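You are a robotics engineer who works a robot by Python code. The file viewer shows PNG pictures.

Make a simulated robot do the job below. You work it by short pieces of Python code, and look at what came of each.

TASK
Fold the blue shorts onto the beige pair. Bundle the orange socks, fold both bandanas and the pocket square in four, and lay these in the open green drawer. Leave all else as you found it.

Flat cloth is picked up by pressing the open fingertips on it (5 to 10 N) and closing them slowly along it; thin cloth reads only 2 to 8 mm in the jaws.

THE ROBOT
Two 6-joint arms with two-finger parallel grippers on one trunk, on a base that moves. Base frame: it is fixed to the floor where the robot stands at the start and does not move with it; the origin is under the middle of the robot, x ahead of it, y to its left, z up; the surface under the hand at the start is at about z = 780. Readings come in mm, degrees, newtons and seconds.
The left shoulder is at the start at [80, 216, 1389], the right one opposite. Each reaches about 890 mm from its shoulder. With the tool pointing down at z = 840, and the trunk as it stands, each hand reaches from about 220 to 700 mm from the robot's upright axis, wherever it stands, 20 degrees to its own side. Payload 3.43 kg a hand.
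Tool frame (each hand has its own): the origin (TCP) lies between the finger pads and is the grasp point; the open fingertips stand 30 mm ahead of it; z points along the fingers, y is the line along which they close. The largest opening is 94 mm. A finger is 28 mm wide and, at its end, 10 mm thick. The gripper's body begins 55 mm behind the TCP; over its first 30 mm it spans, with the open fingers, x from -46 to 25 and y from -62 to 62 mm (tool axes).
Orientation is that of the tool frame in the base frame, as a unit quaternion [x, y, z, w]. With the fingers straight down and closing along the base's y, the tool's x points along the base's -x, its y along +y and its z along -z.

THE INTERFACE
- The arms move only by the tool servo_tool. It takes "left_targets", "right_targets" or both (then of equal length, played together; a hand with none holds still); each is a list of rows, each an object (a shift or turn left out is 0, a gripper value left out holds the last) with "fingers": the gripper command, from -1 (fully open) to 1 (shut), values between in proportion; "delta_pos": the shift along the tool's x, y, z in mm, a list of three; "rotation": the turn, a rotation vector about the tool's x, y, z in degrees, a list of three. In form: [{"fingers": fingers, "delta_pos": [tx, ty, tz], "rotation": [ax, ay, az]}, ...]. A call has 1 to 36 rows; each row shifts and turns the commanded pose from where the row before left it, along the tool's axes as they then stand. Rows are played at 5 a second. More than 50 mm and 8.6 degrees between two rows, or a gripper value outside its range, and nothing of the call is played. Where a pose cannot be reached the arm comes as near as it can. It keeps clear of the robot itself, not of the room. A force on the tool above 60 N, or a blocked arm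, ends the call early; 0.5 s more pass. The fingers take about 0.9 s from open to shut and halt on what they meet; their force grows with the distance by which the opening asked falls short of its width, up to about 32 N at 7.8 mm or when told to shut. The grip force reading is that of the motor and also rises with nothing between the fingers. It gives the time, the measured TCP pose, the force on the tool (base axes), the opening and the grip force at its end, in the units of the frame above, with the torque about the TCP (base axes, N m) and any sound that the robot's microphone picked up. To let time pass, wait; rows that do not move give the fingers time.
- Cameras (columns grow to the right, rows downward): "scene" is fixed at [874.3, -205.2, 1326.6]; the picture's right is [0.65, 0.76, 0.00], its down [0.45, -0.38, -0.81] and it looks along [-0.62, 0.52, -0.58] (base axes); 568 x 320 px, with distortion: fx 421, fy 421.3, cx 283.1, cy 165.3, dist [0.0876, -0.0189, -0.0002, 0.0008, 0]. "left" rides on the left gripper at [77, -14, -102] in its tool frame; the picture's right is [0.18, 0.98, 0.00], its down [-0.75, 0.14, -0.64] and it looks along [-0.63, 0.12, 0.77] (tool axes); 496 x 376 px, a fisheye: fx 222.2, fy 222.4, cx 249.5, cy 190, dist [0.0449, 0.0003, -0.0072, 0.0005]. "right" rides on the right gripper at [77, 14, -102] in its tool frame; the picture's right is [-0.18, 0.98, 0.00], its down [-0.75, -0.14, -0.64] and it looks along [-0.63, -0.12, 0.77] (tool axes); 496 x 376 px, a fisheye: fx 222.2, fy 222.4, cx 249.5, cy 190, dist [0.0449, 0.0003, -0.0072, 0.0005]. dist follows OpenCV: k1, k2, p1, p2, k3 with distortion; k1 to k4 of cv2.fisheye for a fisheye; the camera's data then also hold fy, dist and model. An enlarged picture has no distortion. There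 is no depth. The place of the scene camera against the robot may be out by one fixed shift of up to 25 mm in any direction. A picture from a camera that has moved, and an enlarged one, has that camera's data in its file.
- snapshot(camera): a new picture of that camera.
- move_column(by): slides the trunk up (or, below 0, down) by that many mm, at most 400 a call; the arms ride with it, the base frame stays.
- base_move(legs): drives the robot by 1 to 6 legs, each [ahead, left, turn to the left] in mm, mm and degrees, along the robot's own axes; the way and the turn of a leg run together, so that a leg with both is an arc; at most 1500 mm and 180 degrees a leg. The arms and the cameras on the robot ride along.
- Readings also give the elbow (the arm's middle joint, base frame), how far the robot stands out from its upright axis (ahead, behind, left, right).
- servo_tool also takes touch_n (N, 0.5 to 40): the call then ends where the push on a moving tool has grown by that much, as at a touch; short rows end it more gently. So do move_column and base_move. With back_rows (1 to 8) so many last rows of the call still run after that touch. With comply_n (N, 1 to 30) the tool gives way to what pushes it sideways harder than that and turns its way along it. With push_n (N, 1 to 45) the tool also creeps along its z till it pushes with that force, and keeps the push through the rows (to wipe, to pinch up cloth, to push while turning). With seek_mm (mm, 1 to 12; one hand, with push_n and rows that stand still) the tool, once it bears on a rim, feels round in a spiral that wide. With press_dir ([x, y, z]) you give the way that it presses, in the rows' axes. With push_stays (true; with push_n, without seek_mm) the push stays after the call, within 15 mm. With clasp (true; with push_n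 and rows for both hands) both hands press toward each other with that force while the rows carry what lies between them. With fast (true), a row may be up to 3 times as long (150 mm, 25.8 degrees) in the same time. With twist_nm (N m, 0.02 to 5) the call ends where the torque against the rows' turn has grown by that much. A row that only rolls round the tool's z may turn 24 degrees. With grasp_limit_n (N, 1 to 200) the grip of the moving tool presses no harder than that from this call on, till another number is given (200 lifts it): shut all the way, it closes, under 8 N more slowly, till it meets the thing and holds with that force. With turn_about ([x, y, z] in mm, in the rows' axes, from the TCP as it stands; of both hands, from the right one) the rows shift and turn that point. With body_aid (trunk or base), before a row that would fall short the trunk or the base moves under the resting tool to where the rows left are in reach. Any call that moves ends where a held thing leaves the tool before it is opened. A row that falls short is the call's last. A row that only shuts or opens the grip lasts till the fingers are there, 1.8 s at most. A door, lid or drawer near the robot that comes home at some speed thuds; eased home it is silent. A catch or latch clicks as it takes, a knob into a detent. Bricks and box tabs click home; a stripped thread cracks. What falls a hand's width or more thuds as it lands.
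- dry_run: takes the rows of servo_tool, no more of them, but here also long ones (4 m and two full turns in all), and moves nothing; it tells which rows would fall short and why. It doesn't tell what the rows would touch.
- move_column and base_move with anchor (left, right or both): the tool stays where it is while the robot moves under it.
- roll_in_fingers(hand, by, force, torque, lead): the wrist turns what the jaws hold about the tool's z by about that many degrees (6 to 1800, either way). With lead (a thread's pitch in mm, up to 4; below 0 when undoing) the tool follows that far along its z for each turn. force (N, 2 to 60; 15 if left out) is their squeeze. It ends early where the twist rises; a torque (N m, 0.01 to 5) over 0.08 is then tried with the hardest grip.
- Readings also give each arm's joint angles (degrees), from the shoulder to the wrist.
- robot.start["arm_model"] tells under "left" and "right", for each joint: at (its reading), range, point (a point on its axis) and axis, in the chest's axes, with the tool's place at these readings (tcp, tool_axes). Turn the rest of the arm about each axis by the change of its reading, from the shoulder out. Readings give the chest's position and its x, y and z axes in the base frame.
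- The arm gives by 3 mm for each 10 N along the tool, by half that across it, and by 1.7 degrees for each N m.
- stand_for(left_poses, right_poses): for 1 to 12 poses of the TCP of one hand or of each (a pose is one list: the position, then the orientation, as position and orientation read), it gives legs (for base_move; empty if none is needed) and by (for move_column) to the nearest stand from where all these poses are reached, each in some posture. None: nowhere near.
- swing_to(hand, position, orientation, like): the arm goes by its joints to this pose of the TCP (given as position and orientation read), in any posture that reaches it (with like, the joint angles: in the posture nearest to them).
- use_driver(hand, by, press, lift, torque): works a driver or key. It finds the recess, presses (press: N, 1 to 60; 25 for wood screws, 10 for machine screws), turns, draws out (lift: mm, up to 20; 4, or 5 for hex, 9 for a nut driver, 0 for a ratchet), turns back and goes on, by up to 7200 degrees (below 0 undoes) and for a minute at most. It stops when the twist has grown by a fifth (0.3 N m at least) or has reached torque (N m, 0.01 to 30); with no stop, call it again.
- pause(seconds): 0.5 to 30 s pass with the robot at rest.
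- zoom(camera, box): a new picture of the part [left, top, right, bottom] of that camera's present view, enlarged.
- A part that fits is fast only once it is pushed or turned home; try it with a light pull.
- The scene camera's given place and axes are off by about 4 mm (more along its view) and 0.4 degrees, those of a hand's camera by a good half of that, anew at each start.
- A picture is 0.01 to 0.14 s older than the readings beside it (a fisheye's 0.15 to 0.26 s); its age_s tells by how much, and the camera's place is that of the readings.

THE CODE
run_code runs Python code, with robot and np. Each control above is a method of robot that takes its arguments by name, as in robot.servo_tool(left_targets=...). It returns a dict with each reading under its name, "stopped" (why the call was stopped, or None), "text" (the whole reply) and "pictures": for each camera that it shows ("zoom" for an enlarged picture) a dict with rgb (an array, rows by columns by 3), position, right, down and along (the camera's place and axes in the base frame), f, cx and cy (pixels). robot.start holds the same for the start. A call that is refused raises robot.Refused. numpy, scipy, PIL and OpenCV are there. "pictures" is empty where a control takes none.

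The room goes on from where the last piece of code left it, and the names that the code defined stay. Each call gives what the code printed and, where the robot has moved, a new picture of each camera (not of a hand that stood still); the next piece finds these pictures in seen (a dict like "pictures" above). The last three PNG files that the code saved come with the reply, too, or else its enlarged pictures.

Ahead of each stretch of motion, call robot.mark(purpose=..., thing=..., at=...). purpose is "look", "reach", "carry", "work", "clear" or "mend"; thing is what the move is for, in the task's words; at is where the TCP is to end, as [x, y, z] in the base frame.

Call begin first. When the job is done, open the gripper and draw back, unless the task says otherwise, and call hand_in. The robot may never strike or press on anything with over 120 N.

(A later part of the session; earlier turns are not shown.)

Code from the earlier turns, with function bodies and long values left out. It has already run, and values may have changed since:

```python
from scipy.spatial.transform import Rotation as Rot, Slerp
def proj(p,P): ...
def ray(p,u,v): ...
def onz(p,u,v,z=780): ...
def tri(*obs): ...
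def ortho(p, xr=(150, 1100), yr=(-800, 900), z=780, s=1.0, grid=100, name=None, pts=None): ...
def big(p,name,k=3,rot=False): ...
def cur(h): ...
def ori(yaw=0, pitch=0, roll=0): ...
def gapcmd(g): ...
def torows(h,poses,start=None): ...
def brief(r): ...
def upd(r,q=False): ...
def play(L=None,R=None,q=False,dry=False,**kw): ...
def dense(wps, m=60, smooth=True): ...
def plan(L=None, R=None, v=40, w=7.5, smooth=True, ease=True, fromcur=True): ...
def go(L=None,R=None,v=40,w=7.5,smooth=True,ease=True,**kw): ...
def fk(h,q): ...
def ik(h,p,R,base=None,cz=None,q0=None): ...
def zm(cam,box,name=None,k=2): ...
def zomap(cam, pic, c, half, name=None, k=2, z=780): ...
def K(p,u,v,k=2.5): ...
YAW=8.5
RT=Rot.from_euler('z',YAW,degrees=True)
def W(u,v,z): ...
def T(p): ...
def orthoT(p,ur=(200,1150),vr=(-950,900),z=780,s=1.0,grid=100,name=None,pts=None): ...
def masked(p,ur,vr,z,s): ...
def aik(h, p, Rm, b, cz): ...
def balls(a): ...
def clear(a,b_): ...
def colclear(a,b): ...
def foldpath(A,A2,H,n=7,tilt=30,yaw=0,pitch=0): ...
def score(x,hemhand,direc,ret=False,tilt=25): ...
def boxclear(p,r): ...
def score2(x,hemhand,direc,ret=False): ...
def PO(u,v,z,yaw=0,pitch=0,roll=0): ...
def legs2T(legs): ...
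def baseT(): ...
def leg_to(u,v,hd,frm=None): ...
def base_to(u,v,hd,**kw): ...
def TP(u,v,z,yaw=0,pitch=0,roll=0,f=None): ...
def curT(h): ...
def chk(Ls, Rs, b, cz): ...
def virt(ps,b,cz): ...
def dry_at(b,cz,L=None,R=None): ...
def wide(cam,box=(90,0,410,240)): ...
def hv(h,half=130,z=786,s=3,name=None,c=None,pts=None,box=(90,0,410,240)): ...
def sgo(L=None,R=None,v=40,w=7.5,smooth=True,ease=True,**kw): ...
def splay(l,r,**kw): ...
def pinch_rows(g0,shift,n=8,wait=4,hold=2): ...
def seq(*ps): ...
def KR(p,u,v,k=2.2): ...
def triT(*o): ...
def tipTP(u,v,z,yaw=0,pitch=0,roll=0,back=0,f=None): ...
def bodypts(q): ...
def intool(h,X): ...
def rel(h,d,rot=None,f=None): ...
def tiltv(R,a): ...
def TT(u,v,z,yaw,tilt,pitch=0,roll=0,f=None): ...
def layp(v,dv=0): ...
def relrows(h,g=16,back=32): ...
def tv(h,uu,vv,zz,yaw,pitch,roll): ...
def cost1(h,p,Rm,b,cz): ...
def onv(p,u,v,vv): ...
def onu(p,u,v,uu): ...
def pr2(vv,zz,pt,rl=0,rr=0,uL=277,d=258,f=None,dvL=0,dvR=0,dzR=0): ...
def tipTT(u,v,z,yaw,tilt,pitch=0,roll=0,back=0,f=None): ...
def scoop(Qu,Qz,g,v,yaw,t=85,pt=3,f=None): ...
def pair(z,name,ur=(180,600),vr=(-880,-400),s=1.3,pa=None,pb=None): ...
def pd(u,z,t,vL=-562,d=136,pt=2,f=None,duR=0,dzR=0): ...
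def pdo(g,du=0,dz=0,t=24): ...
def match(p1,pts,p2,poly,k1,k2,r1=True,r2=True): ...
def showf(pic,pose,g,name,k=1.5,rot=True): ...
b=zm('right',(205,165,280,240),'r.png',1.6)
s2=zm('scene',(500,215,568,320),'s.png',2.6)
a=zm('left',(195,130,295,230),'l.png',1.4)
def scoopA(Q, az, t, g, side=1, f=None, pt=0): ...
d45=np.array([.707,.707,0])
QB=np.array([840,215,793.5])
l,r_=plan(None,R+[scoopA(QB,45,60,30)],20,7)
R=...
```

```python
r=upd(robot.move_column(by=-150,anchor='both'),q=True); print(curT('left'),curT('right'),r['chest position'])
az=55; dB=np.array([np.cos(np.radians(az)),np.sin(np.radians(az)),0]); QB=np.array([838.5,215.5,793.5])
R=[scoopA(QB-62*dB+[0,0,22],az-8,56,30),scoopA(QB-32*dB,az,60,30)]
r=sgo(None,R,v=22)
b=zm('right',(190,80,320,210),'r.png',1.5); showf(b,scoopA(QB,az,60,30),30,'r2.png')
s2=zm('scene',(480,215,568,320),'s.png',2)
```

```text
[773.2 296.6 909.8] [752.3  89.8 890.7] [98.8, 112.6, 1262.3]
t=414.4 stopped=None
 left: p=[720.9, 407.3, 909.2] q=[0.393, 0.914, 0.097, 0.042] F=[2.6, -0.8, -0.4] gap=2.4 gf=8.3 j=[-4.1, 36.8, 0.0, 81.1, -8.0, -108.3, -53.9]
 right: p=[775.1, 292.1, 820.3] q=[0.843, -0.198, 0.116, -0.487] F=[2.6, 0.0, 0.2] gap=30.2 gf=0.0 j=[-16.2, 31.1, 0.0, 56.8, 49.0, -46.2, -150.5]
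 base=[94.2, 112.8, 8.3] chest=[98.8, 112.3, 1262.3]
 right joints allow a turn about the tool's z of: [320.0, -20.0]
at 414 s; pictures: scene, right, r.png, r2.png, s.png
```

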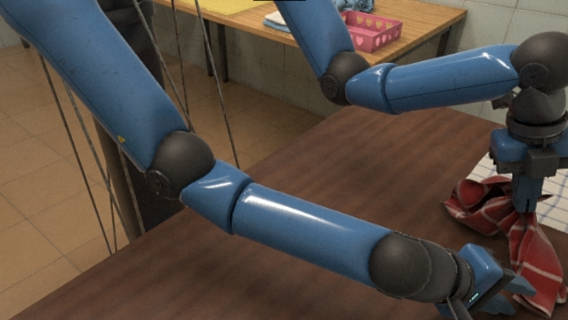

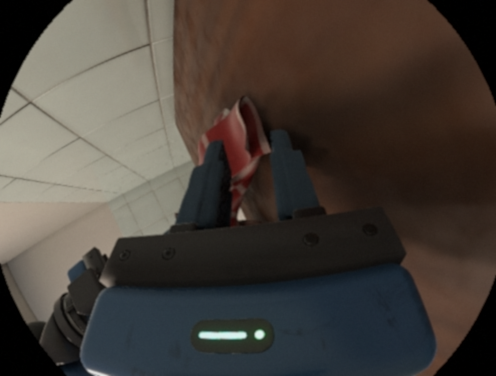

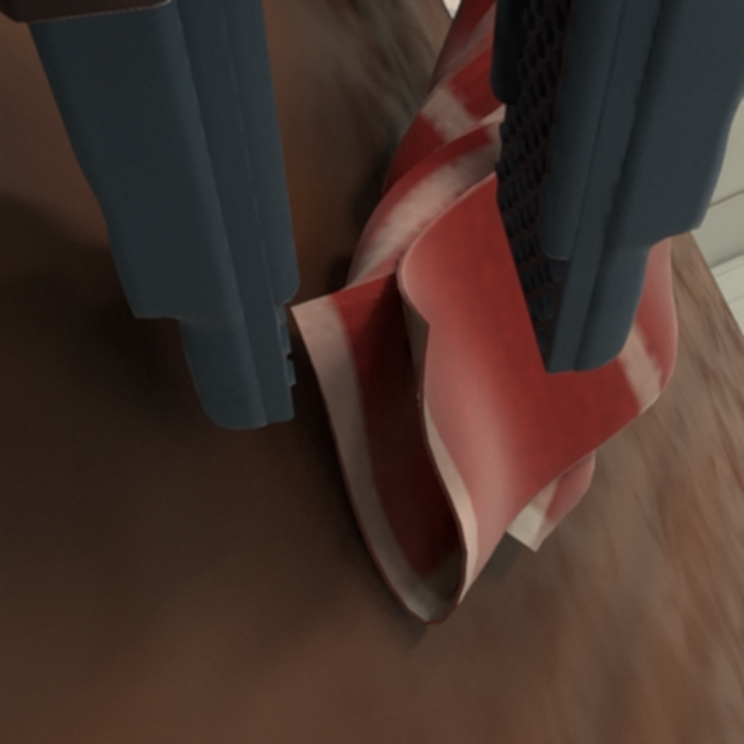

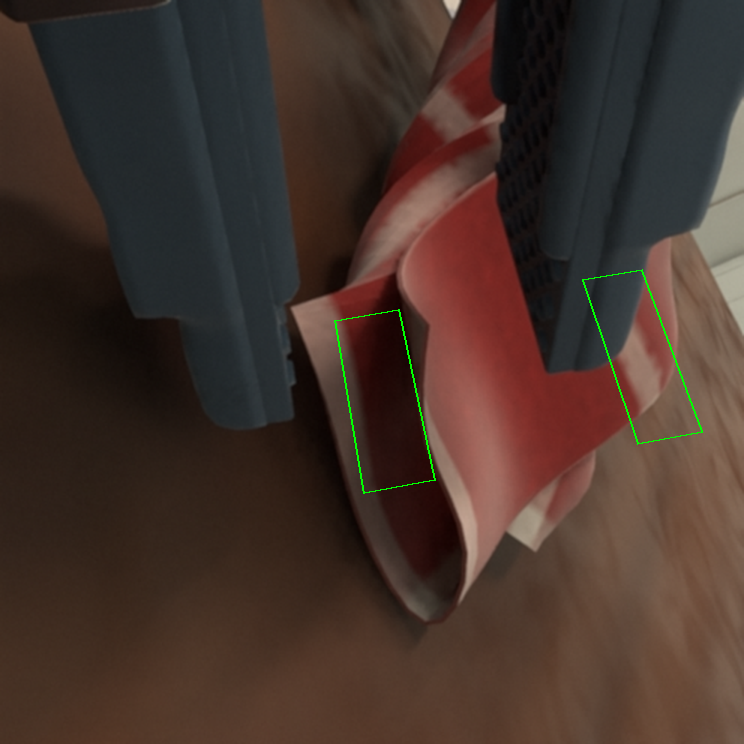

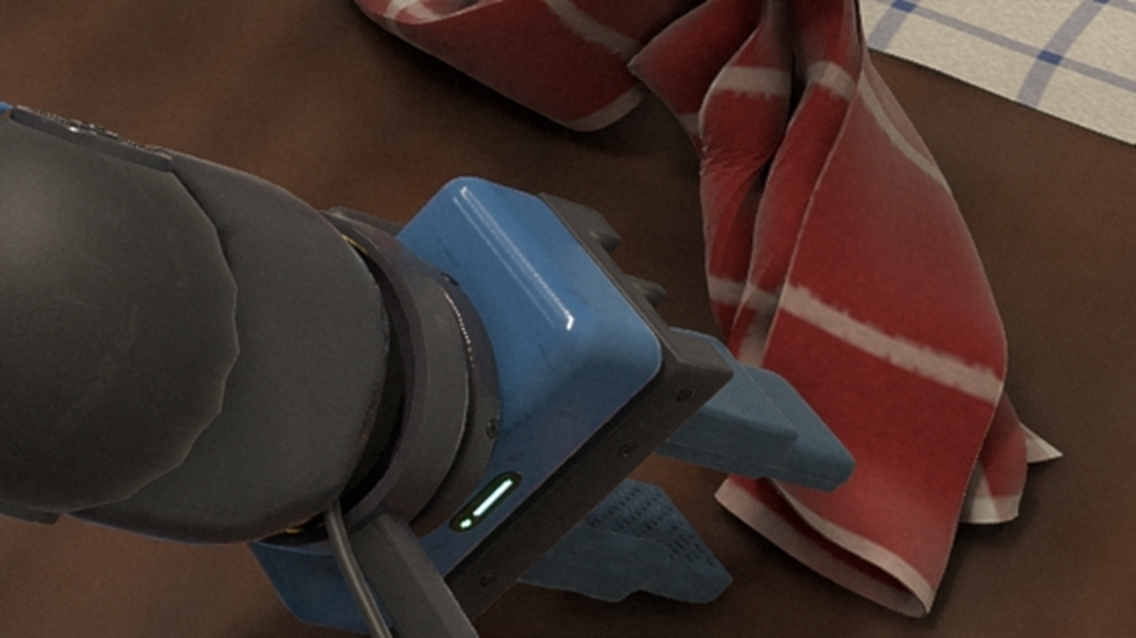

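```python
r=sgo(None,[scoopA(QB+dB*1,az,60,30)],v=9,q=True)
b0=zm('right',(190,80,320,210),'r0.png',1.2)
R=[scoopA(QB+dB*2+[0,0,2],az,60,20),scoopA(QB+dB*3+[0,0,4],az,60,10),scoopA(QB+dB*3+[0,0,6],az,60,2,f=1.0),scoopA(QB+dB*3+[0,0,6.5],az,60,2,f=1.0),scoopA(QB+dB*3+[0,0,7],az,60,2,f=1.0),scoopA(QB+dB*3+[0,0,7.5],az,60,2,f=1.0),scoopA(QB+dB*3+[0,0,8],az,60,2,f=1.0)]
r=splay(None,R)
b=zm('right',(190,80,320,210),'r.png',1.2)
```

```text
t=417.5 stopped=None
 left: p=[720.8, 407.5, 909.2] q=[0.393, 0.914, 0.097, 0.042] F=[2.6, -0.9, -0.4] gap=2.4 gf=9.1 j=[-4.1, 36.8, 0.0, 81.1, -8.0, -108.3, -53.9]
 right: p=[788.0, 316.4, 817.6] q=[0.842, -0.2, 0.112, -0.488] F=[2.9, -0.3, 1.8] gap=1.6 gf=32.4 j=[-17.9, 36.8, 0.0, 46.4, 51.9, -42.1, -153.9]
 base=[94.2, 112.8, 8.3] chest=[98.7, 112.5, 1262.3]
 right joints allow a turn about the tool's z of: [320.0, -20.0]
at 418 s; pictures: scene, right, r0.png, r.png
```

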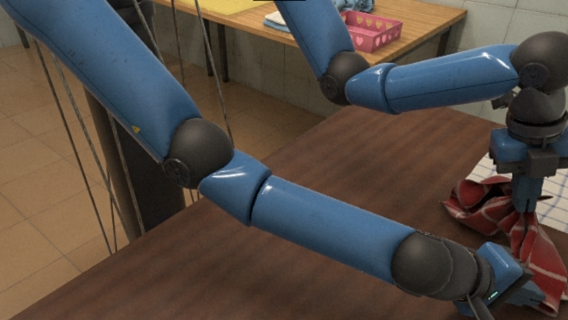

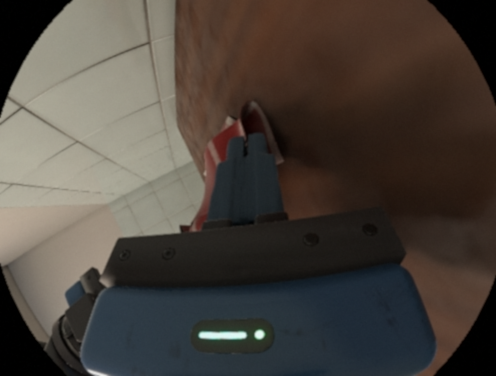

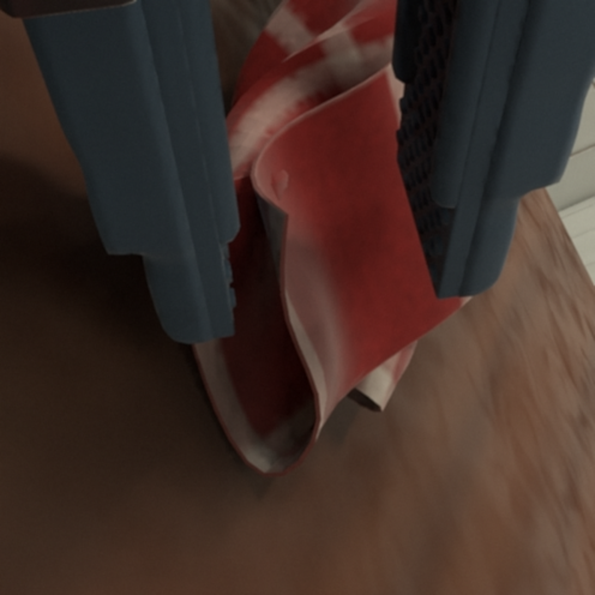

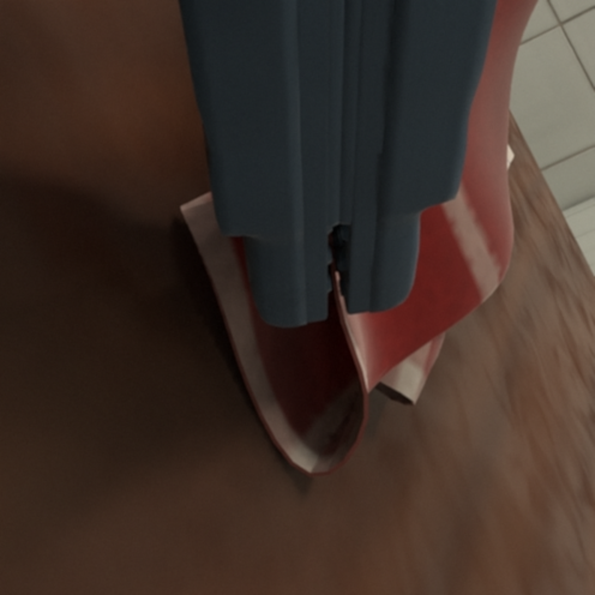

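```python
robot.mark(purpose='work',thing='red bandana',at=[float(x) for x in W(730,245,1080)])
L=[tipTT(775,305,915,-35,8,0,6),tipTT(765,285,985,5,25),tipTT(750,245,1060,38,45)]
R=[scoopA(np.array([825,190,870]),45,52,2,f=1.0),tipTT(780,95,975,100,46,25),tipTT(750,5,1060,90,45,32)]
r=sgo(L,R,v=26,w=7.5)
r=upd(robot.move_column(by=150))
robot.pause(seconds=0.6)
a=zm('left',(60,0,400,260),'l.png',1.4); b=zm('right',(90,0,460,300),'r.png',1.4)
```

```text
t=421.8 stopped=None
 left: p=[683.8, 350.5, 1081.0] q=[-0.364, 0.849, -0.099, 0.369] F=[4.7, -2.4, -1.3] gap=2.4 gf=8.3 j=[-9.4, 29.4, 0.0, 122.2, -6.8, -106.9, 42.8]
 right: p=[724.3, 97.8, 1077.9] q=[0.741, -0.499, 0.049, -0.446] F=[1.2, 2.6, 0.0] gap=1.6 gf=31.8 j=[-0.2, 28.1, 0.0, 117.4, 32.4, -98.7, -84.5]
 base=[94.2, 112.8, 8.3] chest=[98.7, 112.6, 1262.3]
 left joints allow a turn about the tool's z of: [210.0, -130.0] | right joints allow a turn about the tool's z of: [250.0, -80.0]
t=424.3 stopped=None
 left: p=[684.2, 350.1, 1230.6] q=[-0.364, 0.85, -0.098, 0.369] F=[2.7, -0.4, -1.7] gap=2.4 gf=8.1 j=[-9.5, 29.7, 0.0, 122.2, -6.9, -107.2, 42.8]
 right: p=[725.5, 97.5, 1227.7] q=[0.742, -0.499, 0.048, -0.445] F=[2.0, 1.7, 0.5] gap=1.6 gf=32.0 j=[-0.1, 28.5, 0.0, 117.3, 32.4, -99.0, -84.4]
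 base=[94.1, 112.8, 8.3] chest=[99.1, 112.5, 1409.9]
at 425 s; pictures: scene, right, left, l.png, r.png
```

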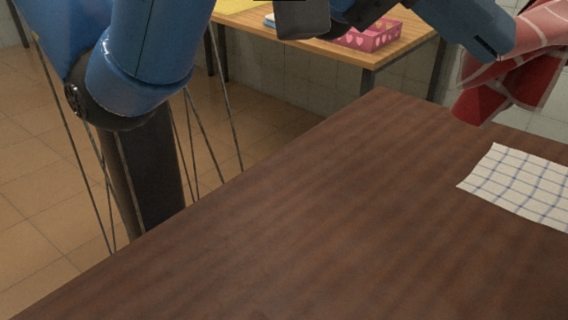

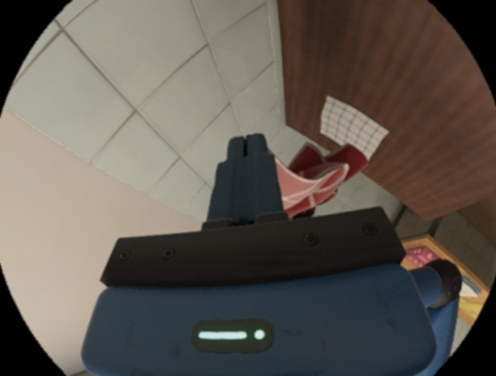

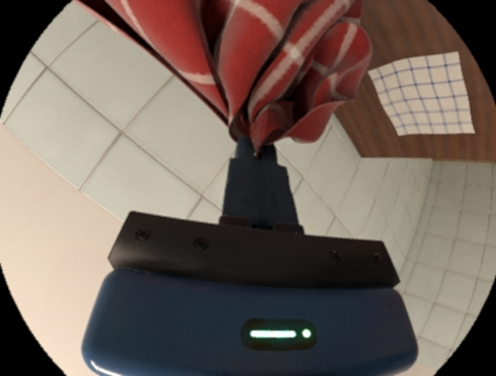

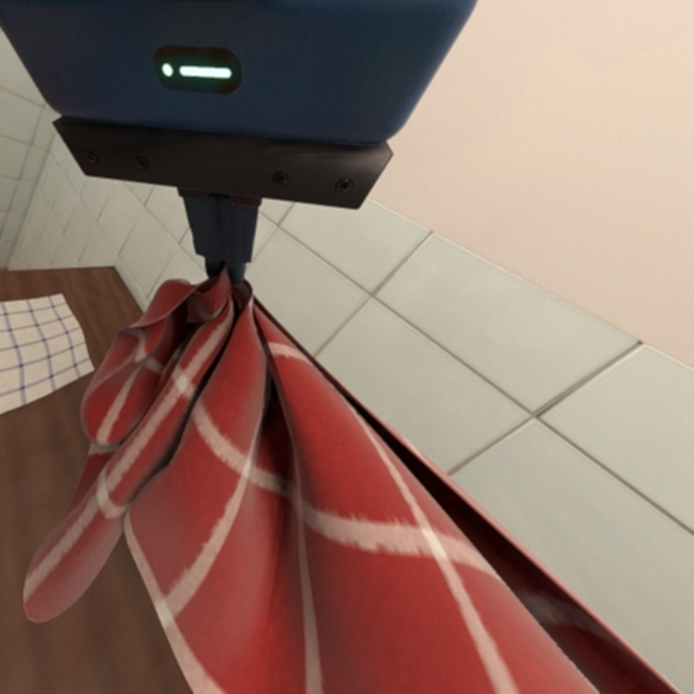

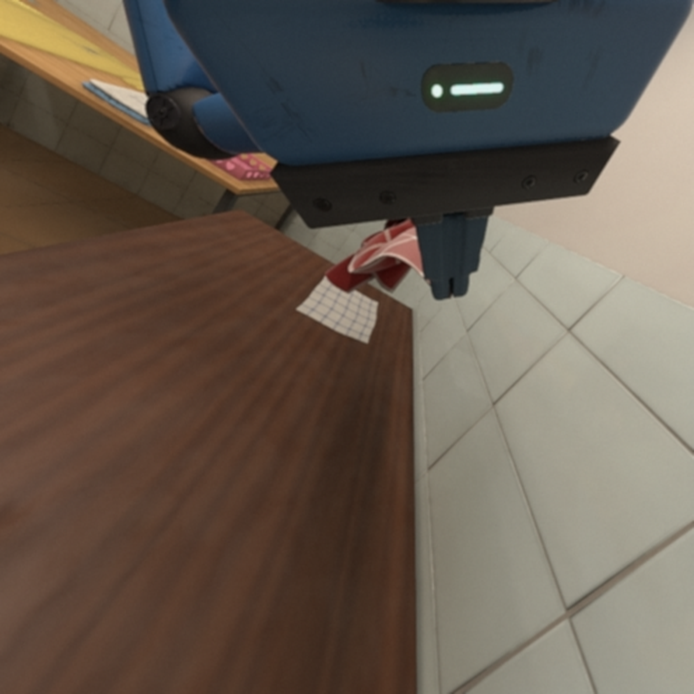

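```python
a=zm('left',(205,85,315,195),'l.png',1.8); b=zm('right',(250,110,390,250),'r.png',1.5)
s2=zm('scene',(430,0,568,140),'s.png',2)
print(robot.pause(seconds=0.5)['text'][:900])
```

```text
t: 425.8
left_position: [684.1, 350.0, 1231.2]
left_orientation: [-0.364, 0.849, -0.099, 0.369]
left_ft_force: [2.9, -0.7, -1.3]
left_mean force: [2.74, -0.75, -1.08]
left_torque: [-0.06, 0.21, -0.34]
left_finger_gap: 2.4
left_grasp_force: 8.1
left_joint angles: [-9.5, 29.8, 0.0, 122.2, -6.9, -107.3, 42.8]
left_elbow: [358.0, 333.0, 1114.0]
right_position: [725.2, 97.5, 1228.3]
right_orientation: [0.741, -0.499, 0.049, -0.446]
right_ft_force: [2.3, 2.0, 0.6]
right_mean force: [2.14, 1.86, 0.66]
right_torque: [-0.24, 0.39, 0.09]
right_finger_gap: 1.6
right_grasp_force: 32.0
right_joint angles: [-0.1, 28.5, 0.0, 117.3, 32.5, -99.0, -84.3]
right_elbow: [412.0, -59.0, 1109.0]
trunk travel left (down, up): [-741.0, 99.0]
robot x, y, heading: [94.2, 112.8, 8.3]
stands out: [650.0, 400.0, 380.0, 380.0]
chest position: [98.8, 112.5, 1409.9]
chest axes: [[0.9894, 0.1451, -0.0004], [-0.1451, 0.989
at 426 s; pictures: scene, l.png, r.png, s.png
```

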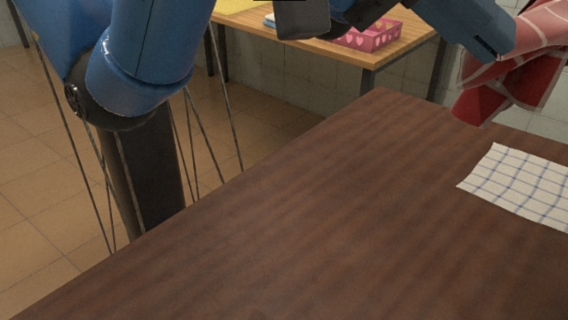

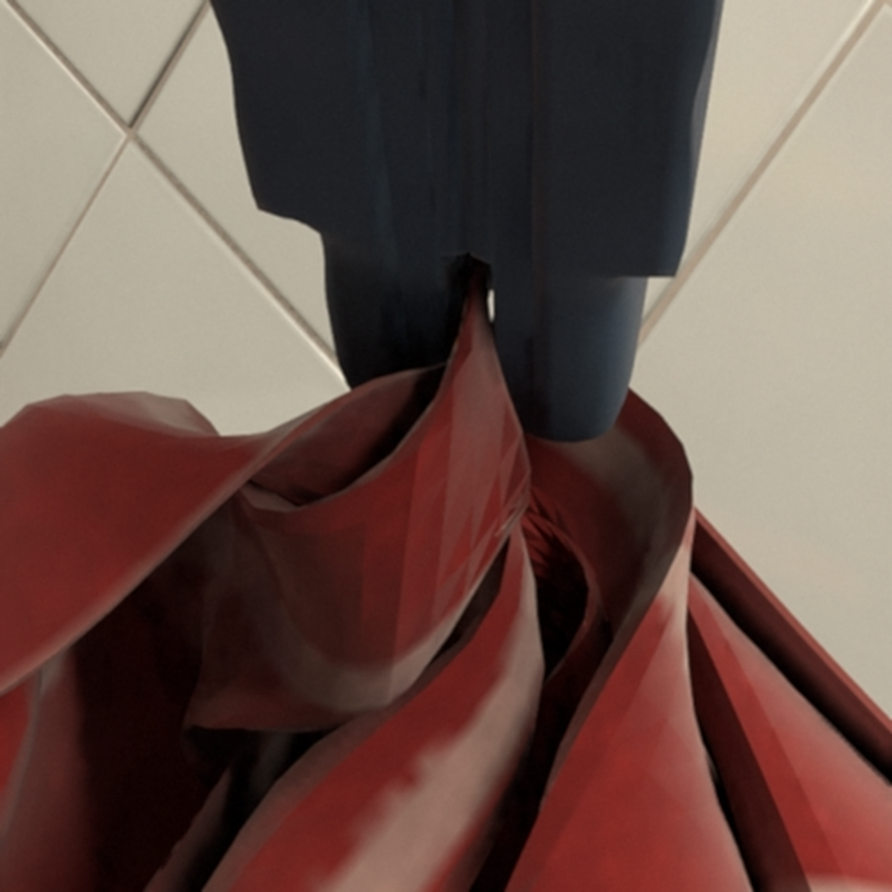

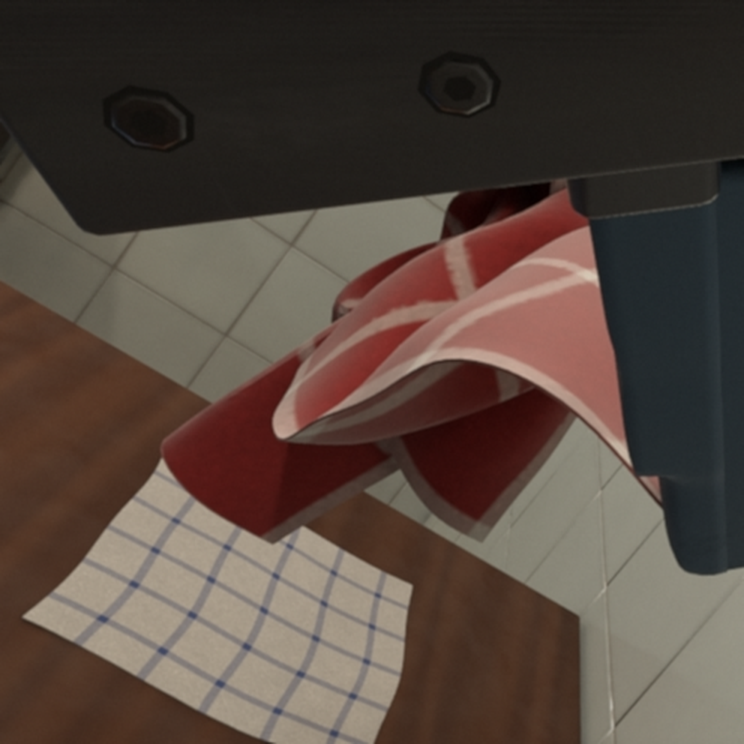

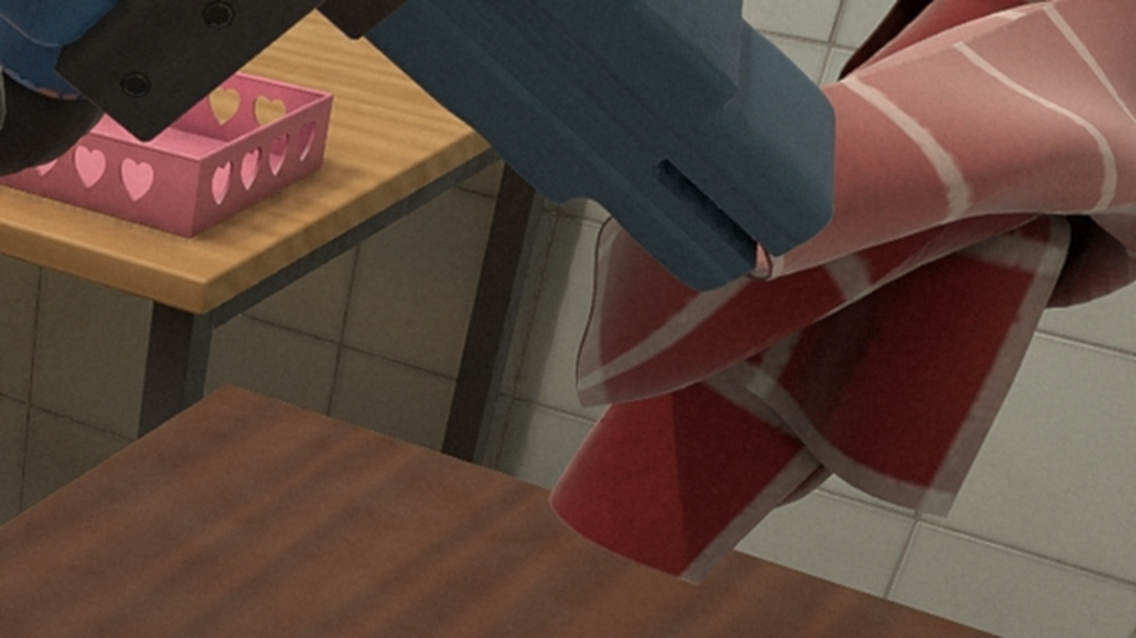

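```python
robot.mark(purpose='mend',thing='red bandana',at=[float(x) for x in W(715,215,1020)])
L=[tipTT(745,235,1130,30,45),tipTT(735,200,1010,10,45)]
R=[tipTT(750,50,1210,90,47,26),tipTT(750,125,1215,90,50,12)]
chk(L,R,baseT(),1410)
r=sgo(L,R,v=28,q=True)
L=[tipTT(734,201,1010,10,45,f=gapcmd(24)),tipTT(730,203,1012,10,45,f=gapcmd(40)),tipTT(722,208,1016,10,45),tipTT(705,218,1022,10,45)]
r=splay(L,None,q=True)
r=sgo([tipTT(650,250,1000,-5,48),tipTT(625,255,935,-25,52,12)],None,v=30)
robot.pause(seconds=1.5)
a=zm('left',(60,0,400,260),'l.png',1.5); b=zm('right',(230,40,460,270),'r.png',1.5)
s2=zm('scene',(340,0,568,320),'s.png',2)
```

```text
L [ 723.8  235.  1151.2] [-11.  26. 113.  94.] vio 0 R [ 730.3   36.8 1228.4] [  9.  34. 112.  97.] vio 0 arm-arm 95 col 115 box 315
L [ 713.8  200.  1031.2] [-16.  16. 103.  75.] vio 0 R [ 727.5  118.8 1233.9] [ 27.  38. 108.  95.] vio 0 arm-arm 53 col 80 box 380
t=431.8 stopped=None
 left: p=[553.7, 343.4, 948.2] q=[0.141, 0.84, 0.115, 0.511] F=[1.5, -0.9, -1.9] gap=40.5 gf=0.0 j=[-9.4, -20.9, 0.0, 114.4, -7.4, -30.6, -14.0]
 right: p=[701.4, 224.9, 1234.9] q=[0.713, -0.555, 0.202, -0.379] F=[1.7, 0.2, 0.8] gap=1.6 gf=31.8 j=[-27.4, 31.4, 0.0, 115.0, -9.1, -96.0, -73.7]
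 base=[94.2, 112.8, 8.3] chest=[98.8, 112.5, 1409.9]
 left joints allow a turn about the tool's z of: [150.0, -180.0]
at 434 s; pictures: scene, right, left, l.png, r.png, s.png
```

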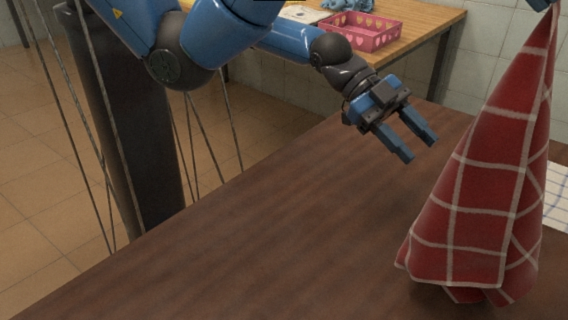

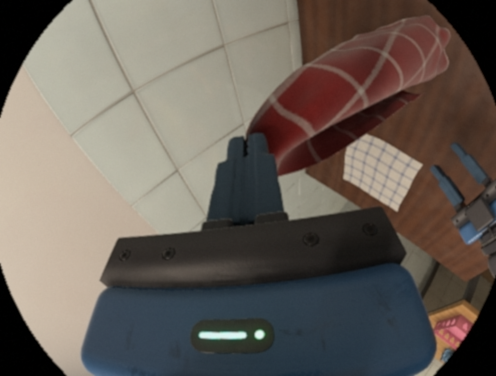

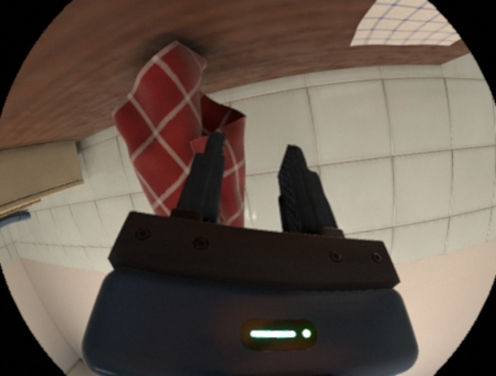

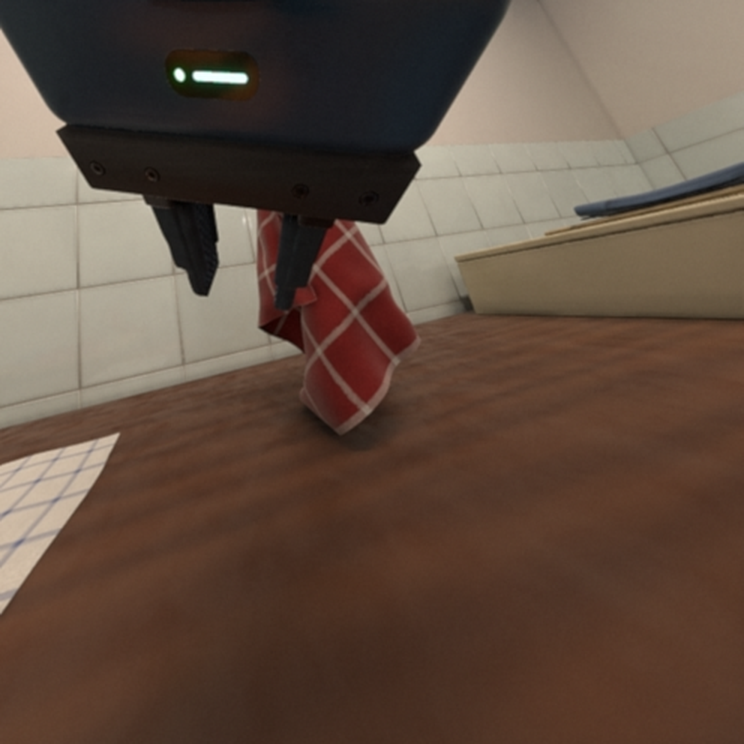

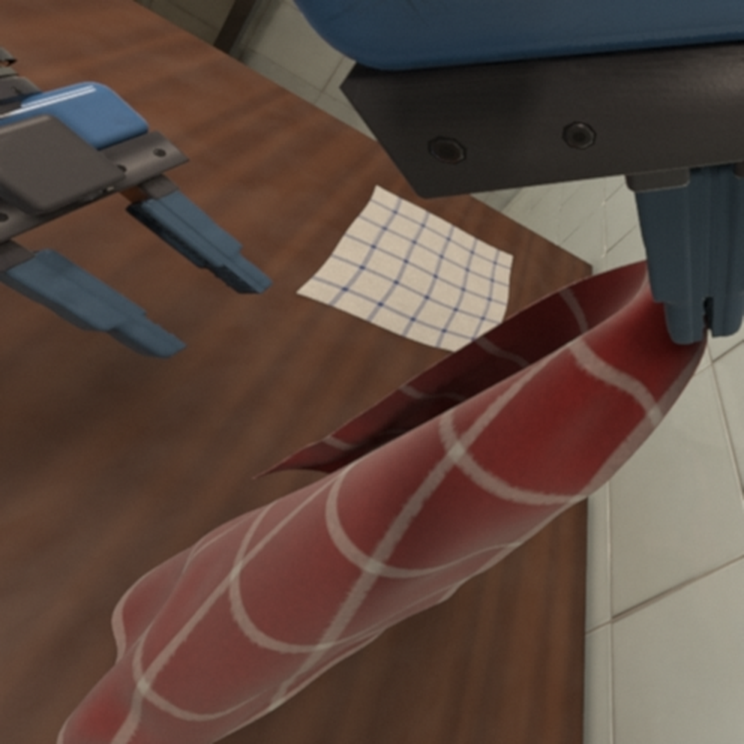

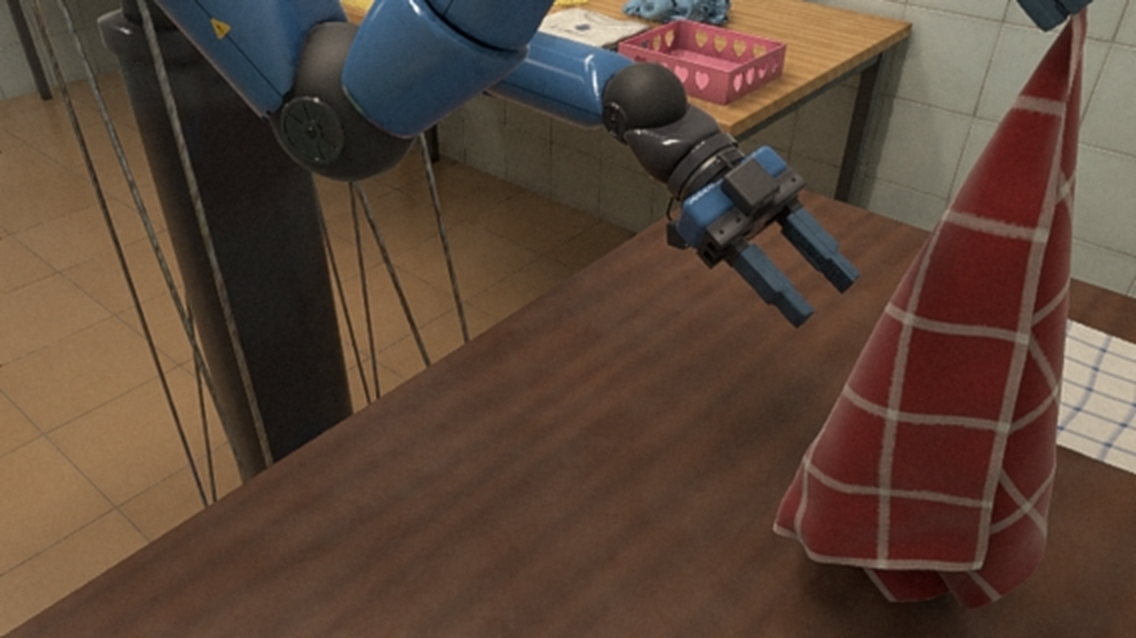

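```python
a=zm('left',(165,75,265,175),'l.png',1.7); b=zm('right',(360,70,430,140),'r.png',1.5)
```

```text
at 436 s; pictures: l.png, r.png
```

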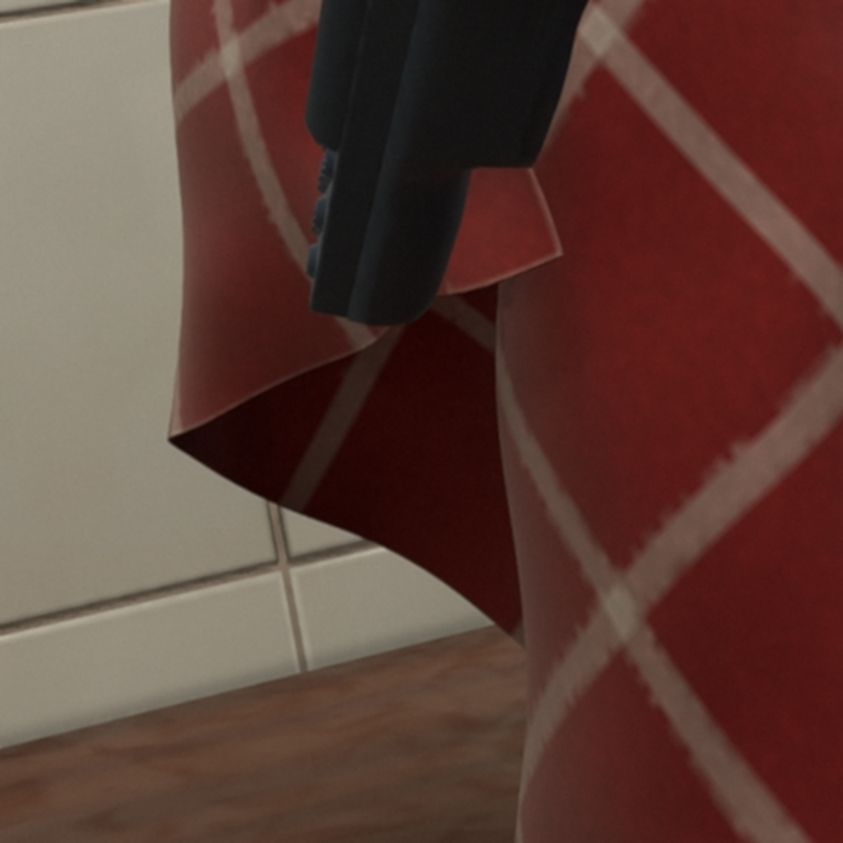

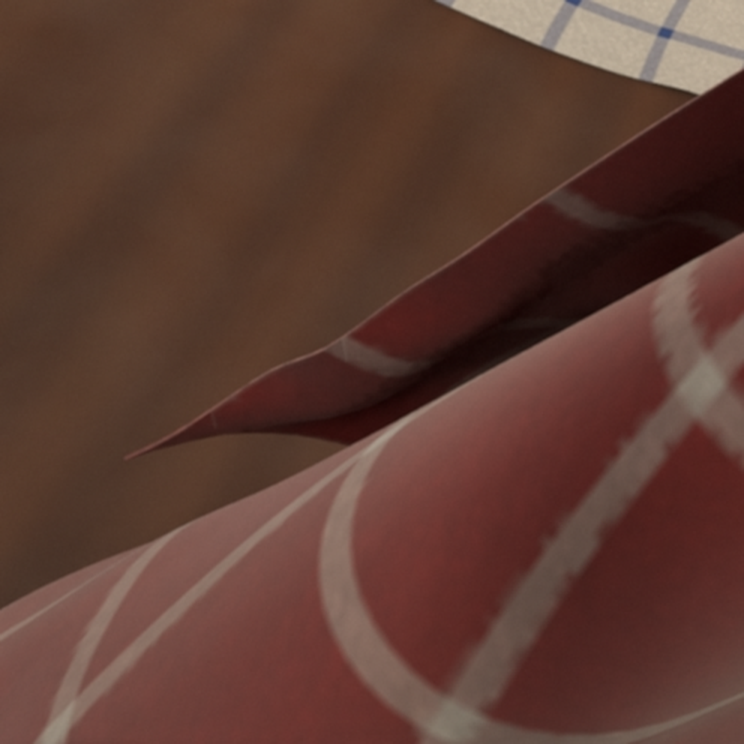

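```python
print('A',triT(KR(a,562,254,1.7),KR(b,124,459,1.5)))
print('AB edge'); match(a,[(550,215),(533,172)],b,[(124,459),(213,410),(270,370),(325,349),(410,290),(550,195)],1.7,1.5)
print('AC edge'); match(a,[(520,272),(480,286),(445,294),(385,335)],b,[(124,459),(180,442),(240,432),(300,435),(350,444)],1.7,1.5)
print('tips R',T(cur('right')[0]+cur('right')[1].apply([0,0,30])))
# main body silhouette near A, seen from the right camera
print([T(onz(*KR(b,*px,1.5),z)) for px,z in [((130,552),880),((0,608),860),((350,444),900)]])
```

```text
A (array([692. , 182.2, 914.5]), array([1.1, 1.1]))
AB edge
(550, 215) [694.2 182.7 920.4] 0.1
(533, 172) [696.  182.9 926.7] 0.1
AC edge
(520, 272) [699.5 186.8 913.2] 0.0
(480, 286) [706.7 190.3 912. ] 0.0
(445, 294) [716.  192.4 911.3] 0.0
(385, 335) [730.3 197.  905.3] 1.4
tips R [ 749.4  125.  1216. ]
[array([705.3, 178.6, 880. ]), array([691.8, 173.2, 860. ]), array([731.3, 198. , 900. ])]
at 436 s; pictures: none, as the robot has not moved
```

```python
gA=lambda back,f=None,dz=0: tipTP(712,189.5,924+dz,20,80,0,back=back,f=f)
robot.mark(purpose='reach',thing='red bandana',at=[float(x) for x in gA(0)[0]])
L=[gA(70,gapcmd(32),2),gA(36,gapcmd(32))]
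l,_=plan(L+[gA(0)],None,24,7.5); play(l,None,dry=True)
r=sgo(L,None,v=24)
a=zm('left',(190,70,330,210),'l.png',1.5); b=zm('right',(360,60,450,150),'r.png',1.5); showf(b,gA(0),32,'r.png')
```

```text
every row is in reach
t=438.1 stopped=None
 left: p=[618.4, 261.6, 936.0] q=[-0.184, 0.744, 0.157, 0.623] F=[4.5, 0.9, -2.5] gap=32.4 gf=0.0 j=[-38.5, -1.2, 0.0, 84.4, -82.4, -57.6, 91.5]
 right: p=[701.1, 225.1, 1235.0] q=[0.713, -0.555, 0.202, -0.379] F=[1.8, 0.4, 1.0] gap=1.6 gf=32.4 j=[-27.4, 31.4, 0.0, 115.0, -9.1, -96.0, -73.7]
 base=[94.2, 112.9, 8.3] chest=[98.5, 112.7, 1409.9]
 left joints allow a turn about the tool's z of: [260.0, -80.0]
at 438 s; pictures: scene, left, l.png, r.png
```

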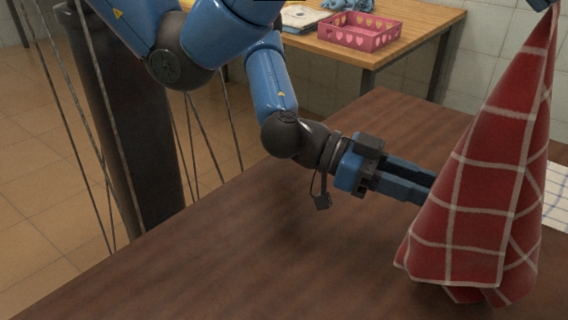

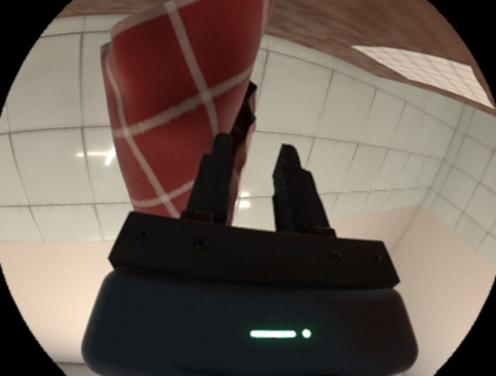

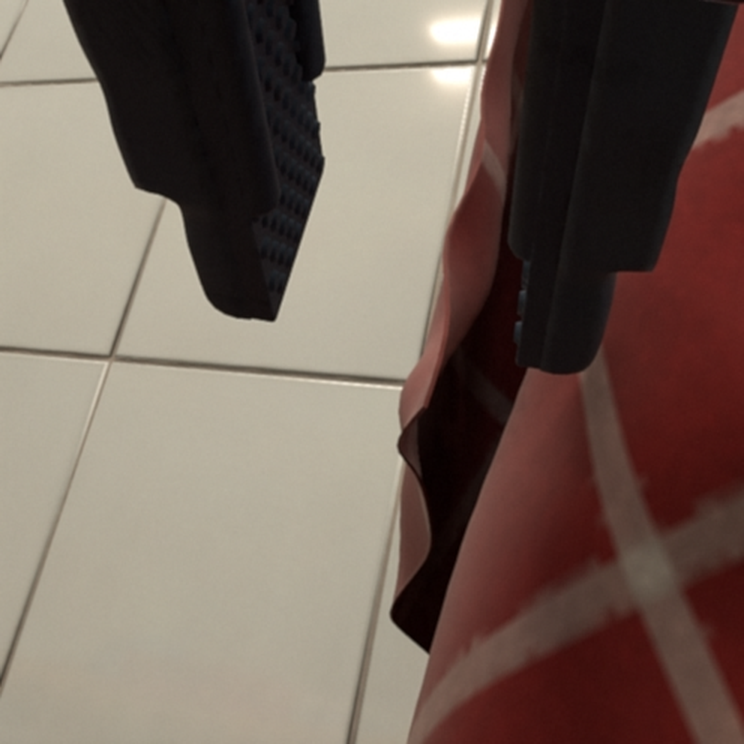

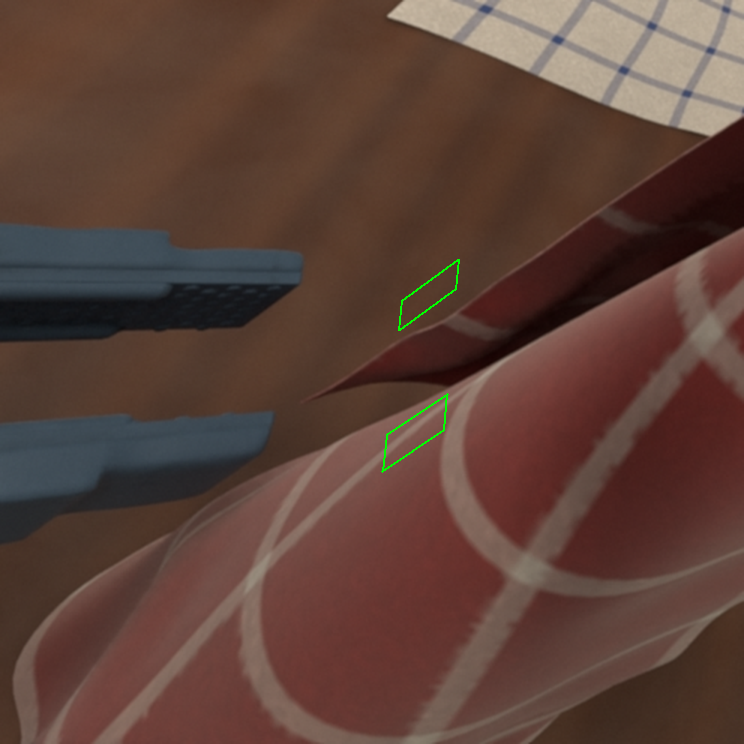

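```python
gA=lambda back,f=None,dz=0: tipTP(711,193,925+dz,20,80,0,back=back,f=f)
r=splay([gA(30,gapcmd(22)),gA(22),gA(13),gA(5),gA(0)],None)
a=zm('left',(190,70,330,210),'l.png',1.3); b=zm('right',(360,60,450,150),'r.png',1.3)
```

```text
t=439.6 stopped=None
 left: p=[649.2, 282.0, 929.7] q=[-0.19, 0.742, 0.157, 0.623] F=[3.6, -1.4, -1.8] gap=22.4 gf=0.1 j=[-33.3, 2.1, 0.0, 79.3, -84.0, -52.7, 93.4]
 right: p=[700.9, 224.4, 1234.5] q=[0.713, -0.555, 0.202, -0.379] F=[1.6, 0.5, 1.2] gap=1.6 gf=31.4 j=[-27.3, 31.3, 0.0, 115.1, -9.0, -96.0, -73.7]
 base=[94.2, 112.8, 8.3] chest=[98.7, 112.5, 1409.9]
 left joints allow a turn about the tool's z of: [260.0, -80.0]
at 440 s; pictures: scene, left, l.png, r.png
```

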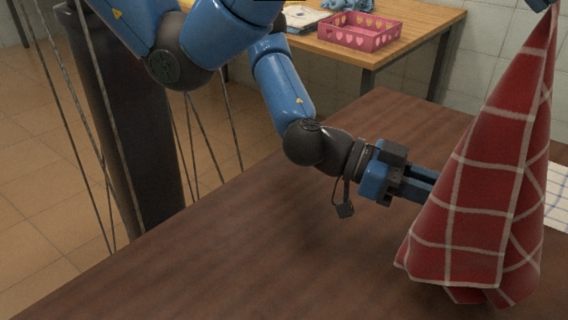

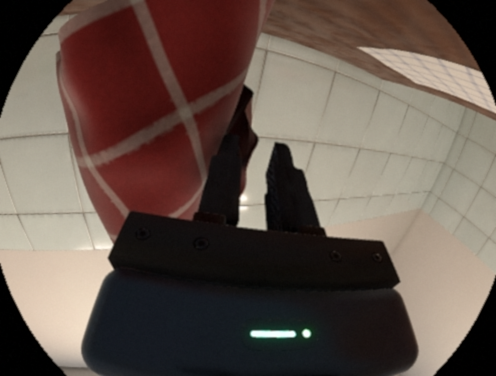

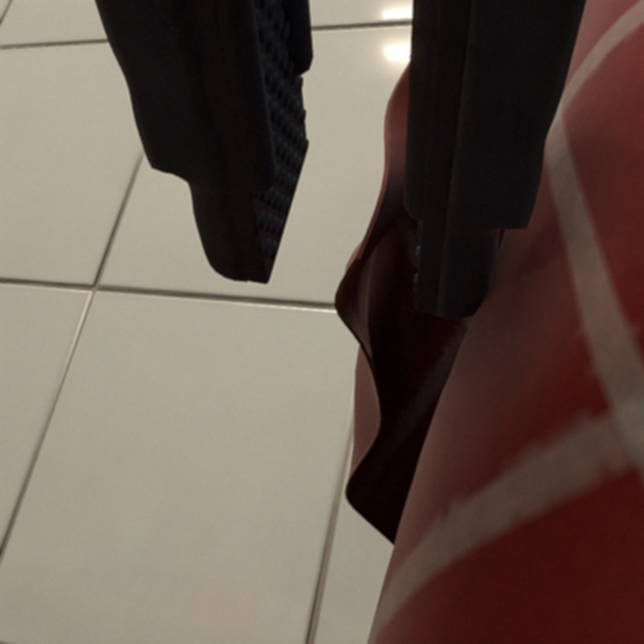

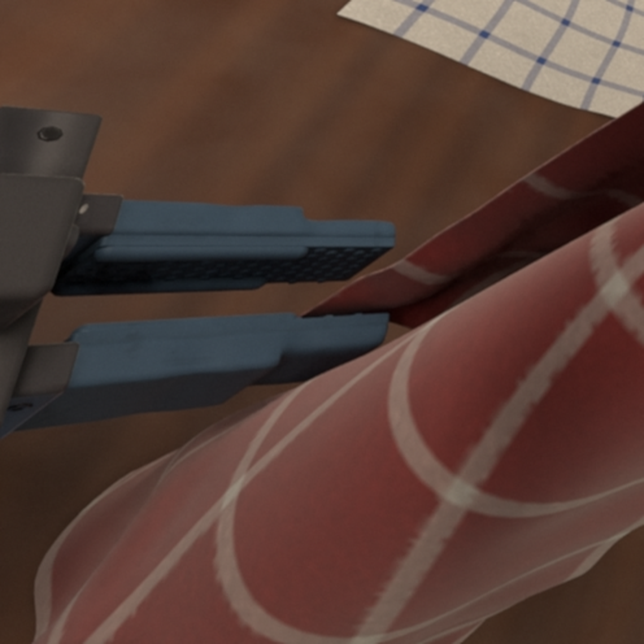

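```python
c_=tipTP(710,196.5,925,20,80,0)
r=splay([tipTP(710.6,194.5,925,20,80,0,f=gapcmd(10)),c_[:2]+(1.0,),c_[:2]+(1.0,),c_[:2]+(1.0,)],None,q=True)
print(r['left_finger_gap'],r['left_grasp_force'])
robot.mark(purpose='work',thing='red bandana',at=[float(x) for x in W(727,240,1230)])
L=[tipTT(712,240,990,-25,76,-10),tipTT(735,256,1110,-65,62,0),tipTT(750,240,1212,-90,52,8)]
R=[tipTT(750,100,1215,90,50,14),tipTT(750,25,1214,90,51,22),tipTT(750,-40,1212,90,52,28)]
r=sgo(L,R,v=26,w=7.5)
robot.pause(seconds=1.0)
a=zm('left',(60,20,330,290),'l.png',1.4); b=zm('right',(190,20,460,290),'r.png',1.4)
```

```text
1.9 31.8
t=445.0 stopped=None
 left: p=[683.2, 349.5, 1231.2] q=[0.608, 0.66, 0.29, 0.333] F=[2.8, 0.4, -0.4] gap=1.9 gf=31.6 j=[-5.8, 25.1, 0.0, 125.6, 3.3, -98.4, -85.7]
 right: p=[728.8, 54.5, 1228.0] q=[0.728, -0.488, 0.115, -0.466] F=[2.9, 0.9, 1.6] gap=1.6 gf=31.7 j=[4.3, 24.6, 0.0, 121.3, 31.6, -94.3, -90.4]
 base=[94.1, 112.9, 8.3] chest=[98.4, 112.7, 1409.9]
 left joints allow a turn about the tool's z of: [80.0, -250.0] | right joints allow a turn about the tool's z of: [260.0, -80.0]
at 446 s; pictures: scene, right, left, l.png, r.png
```

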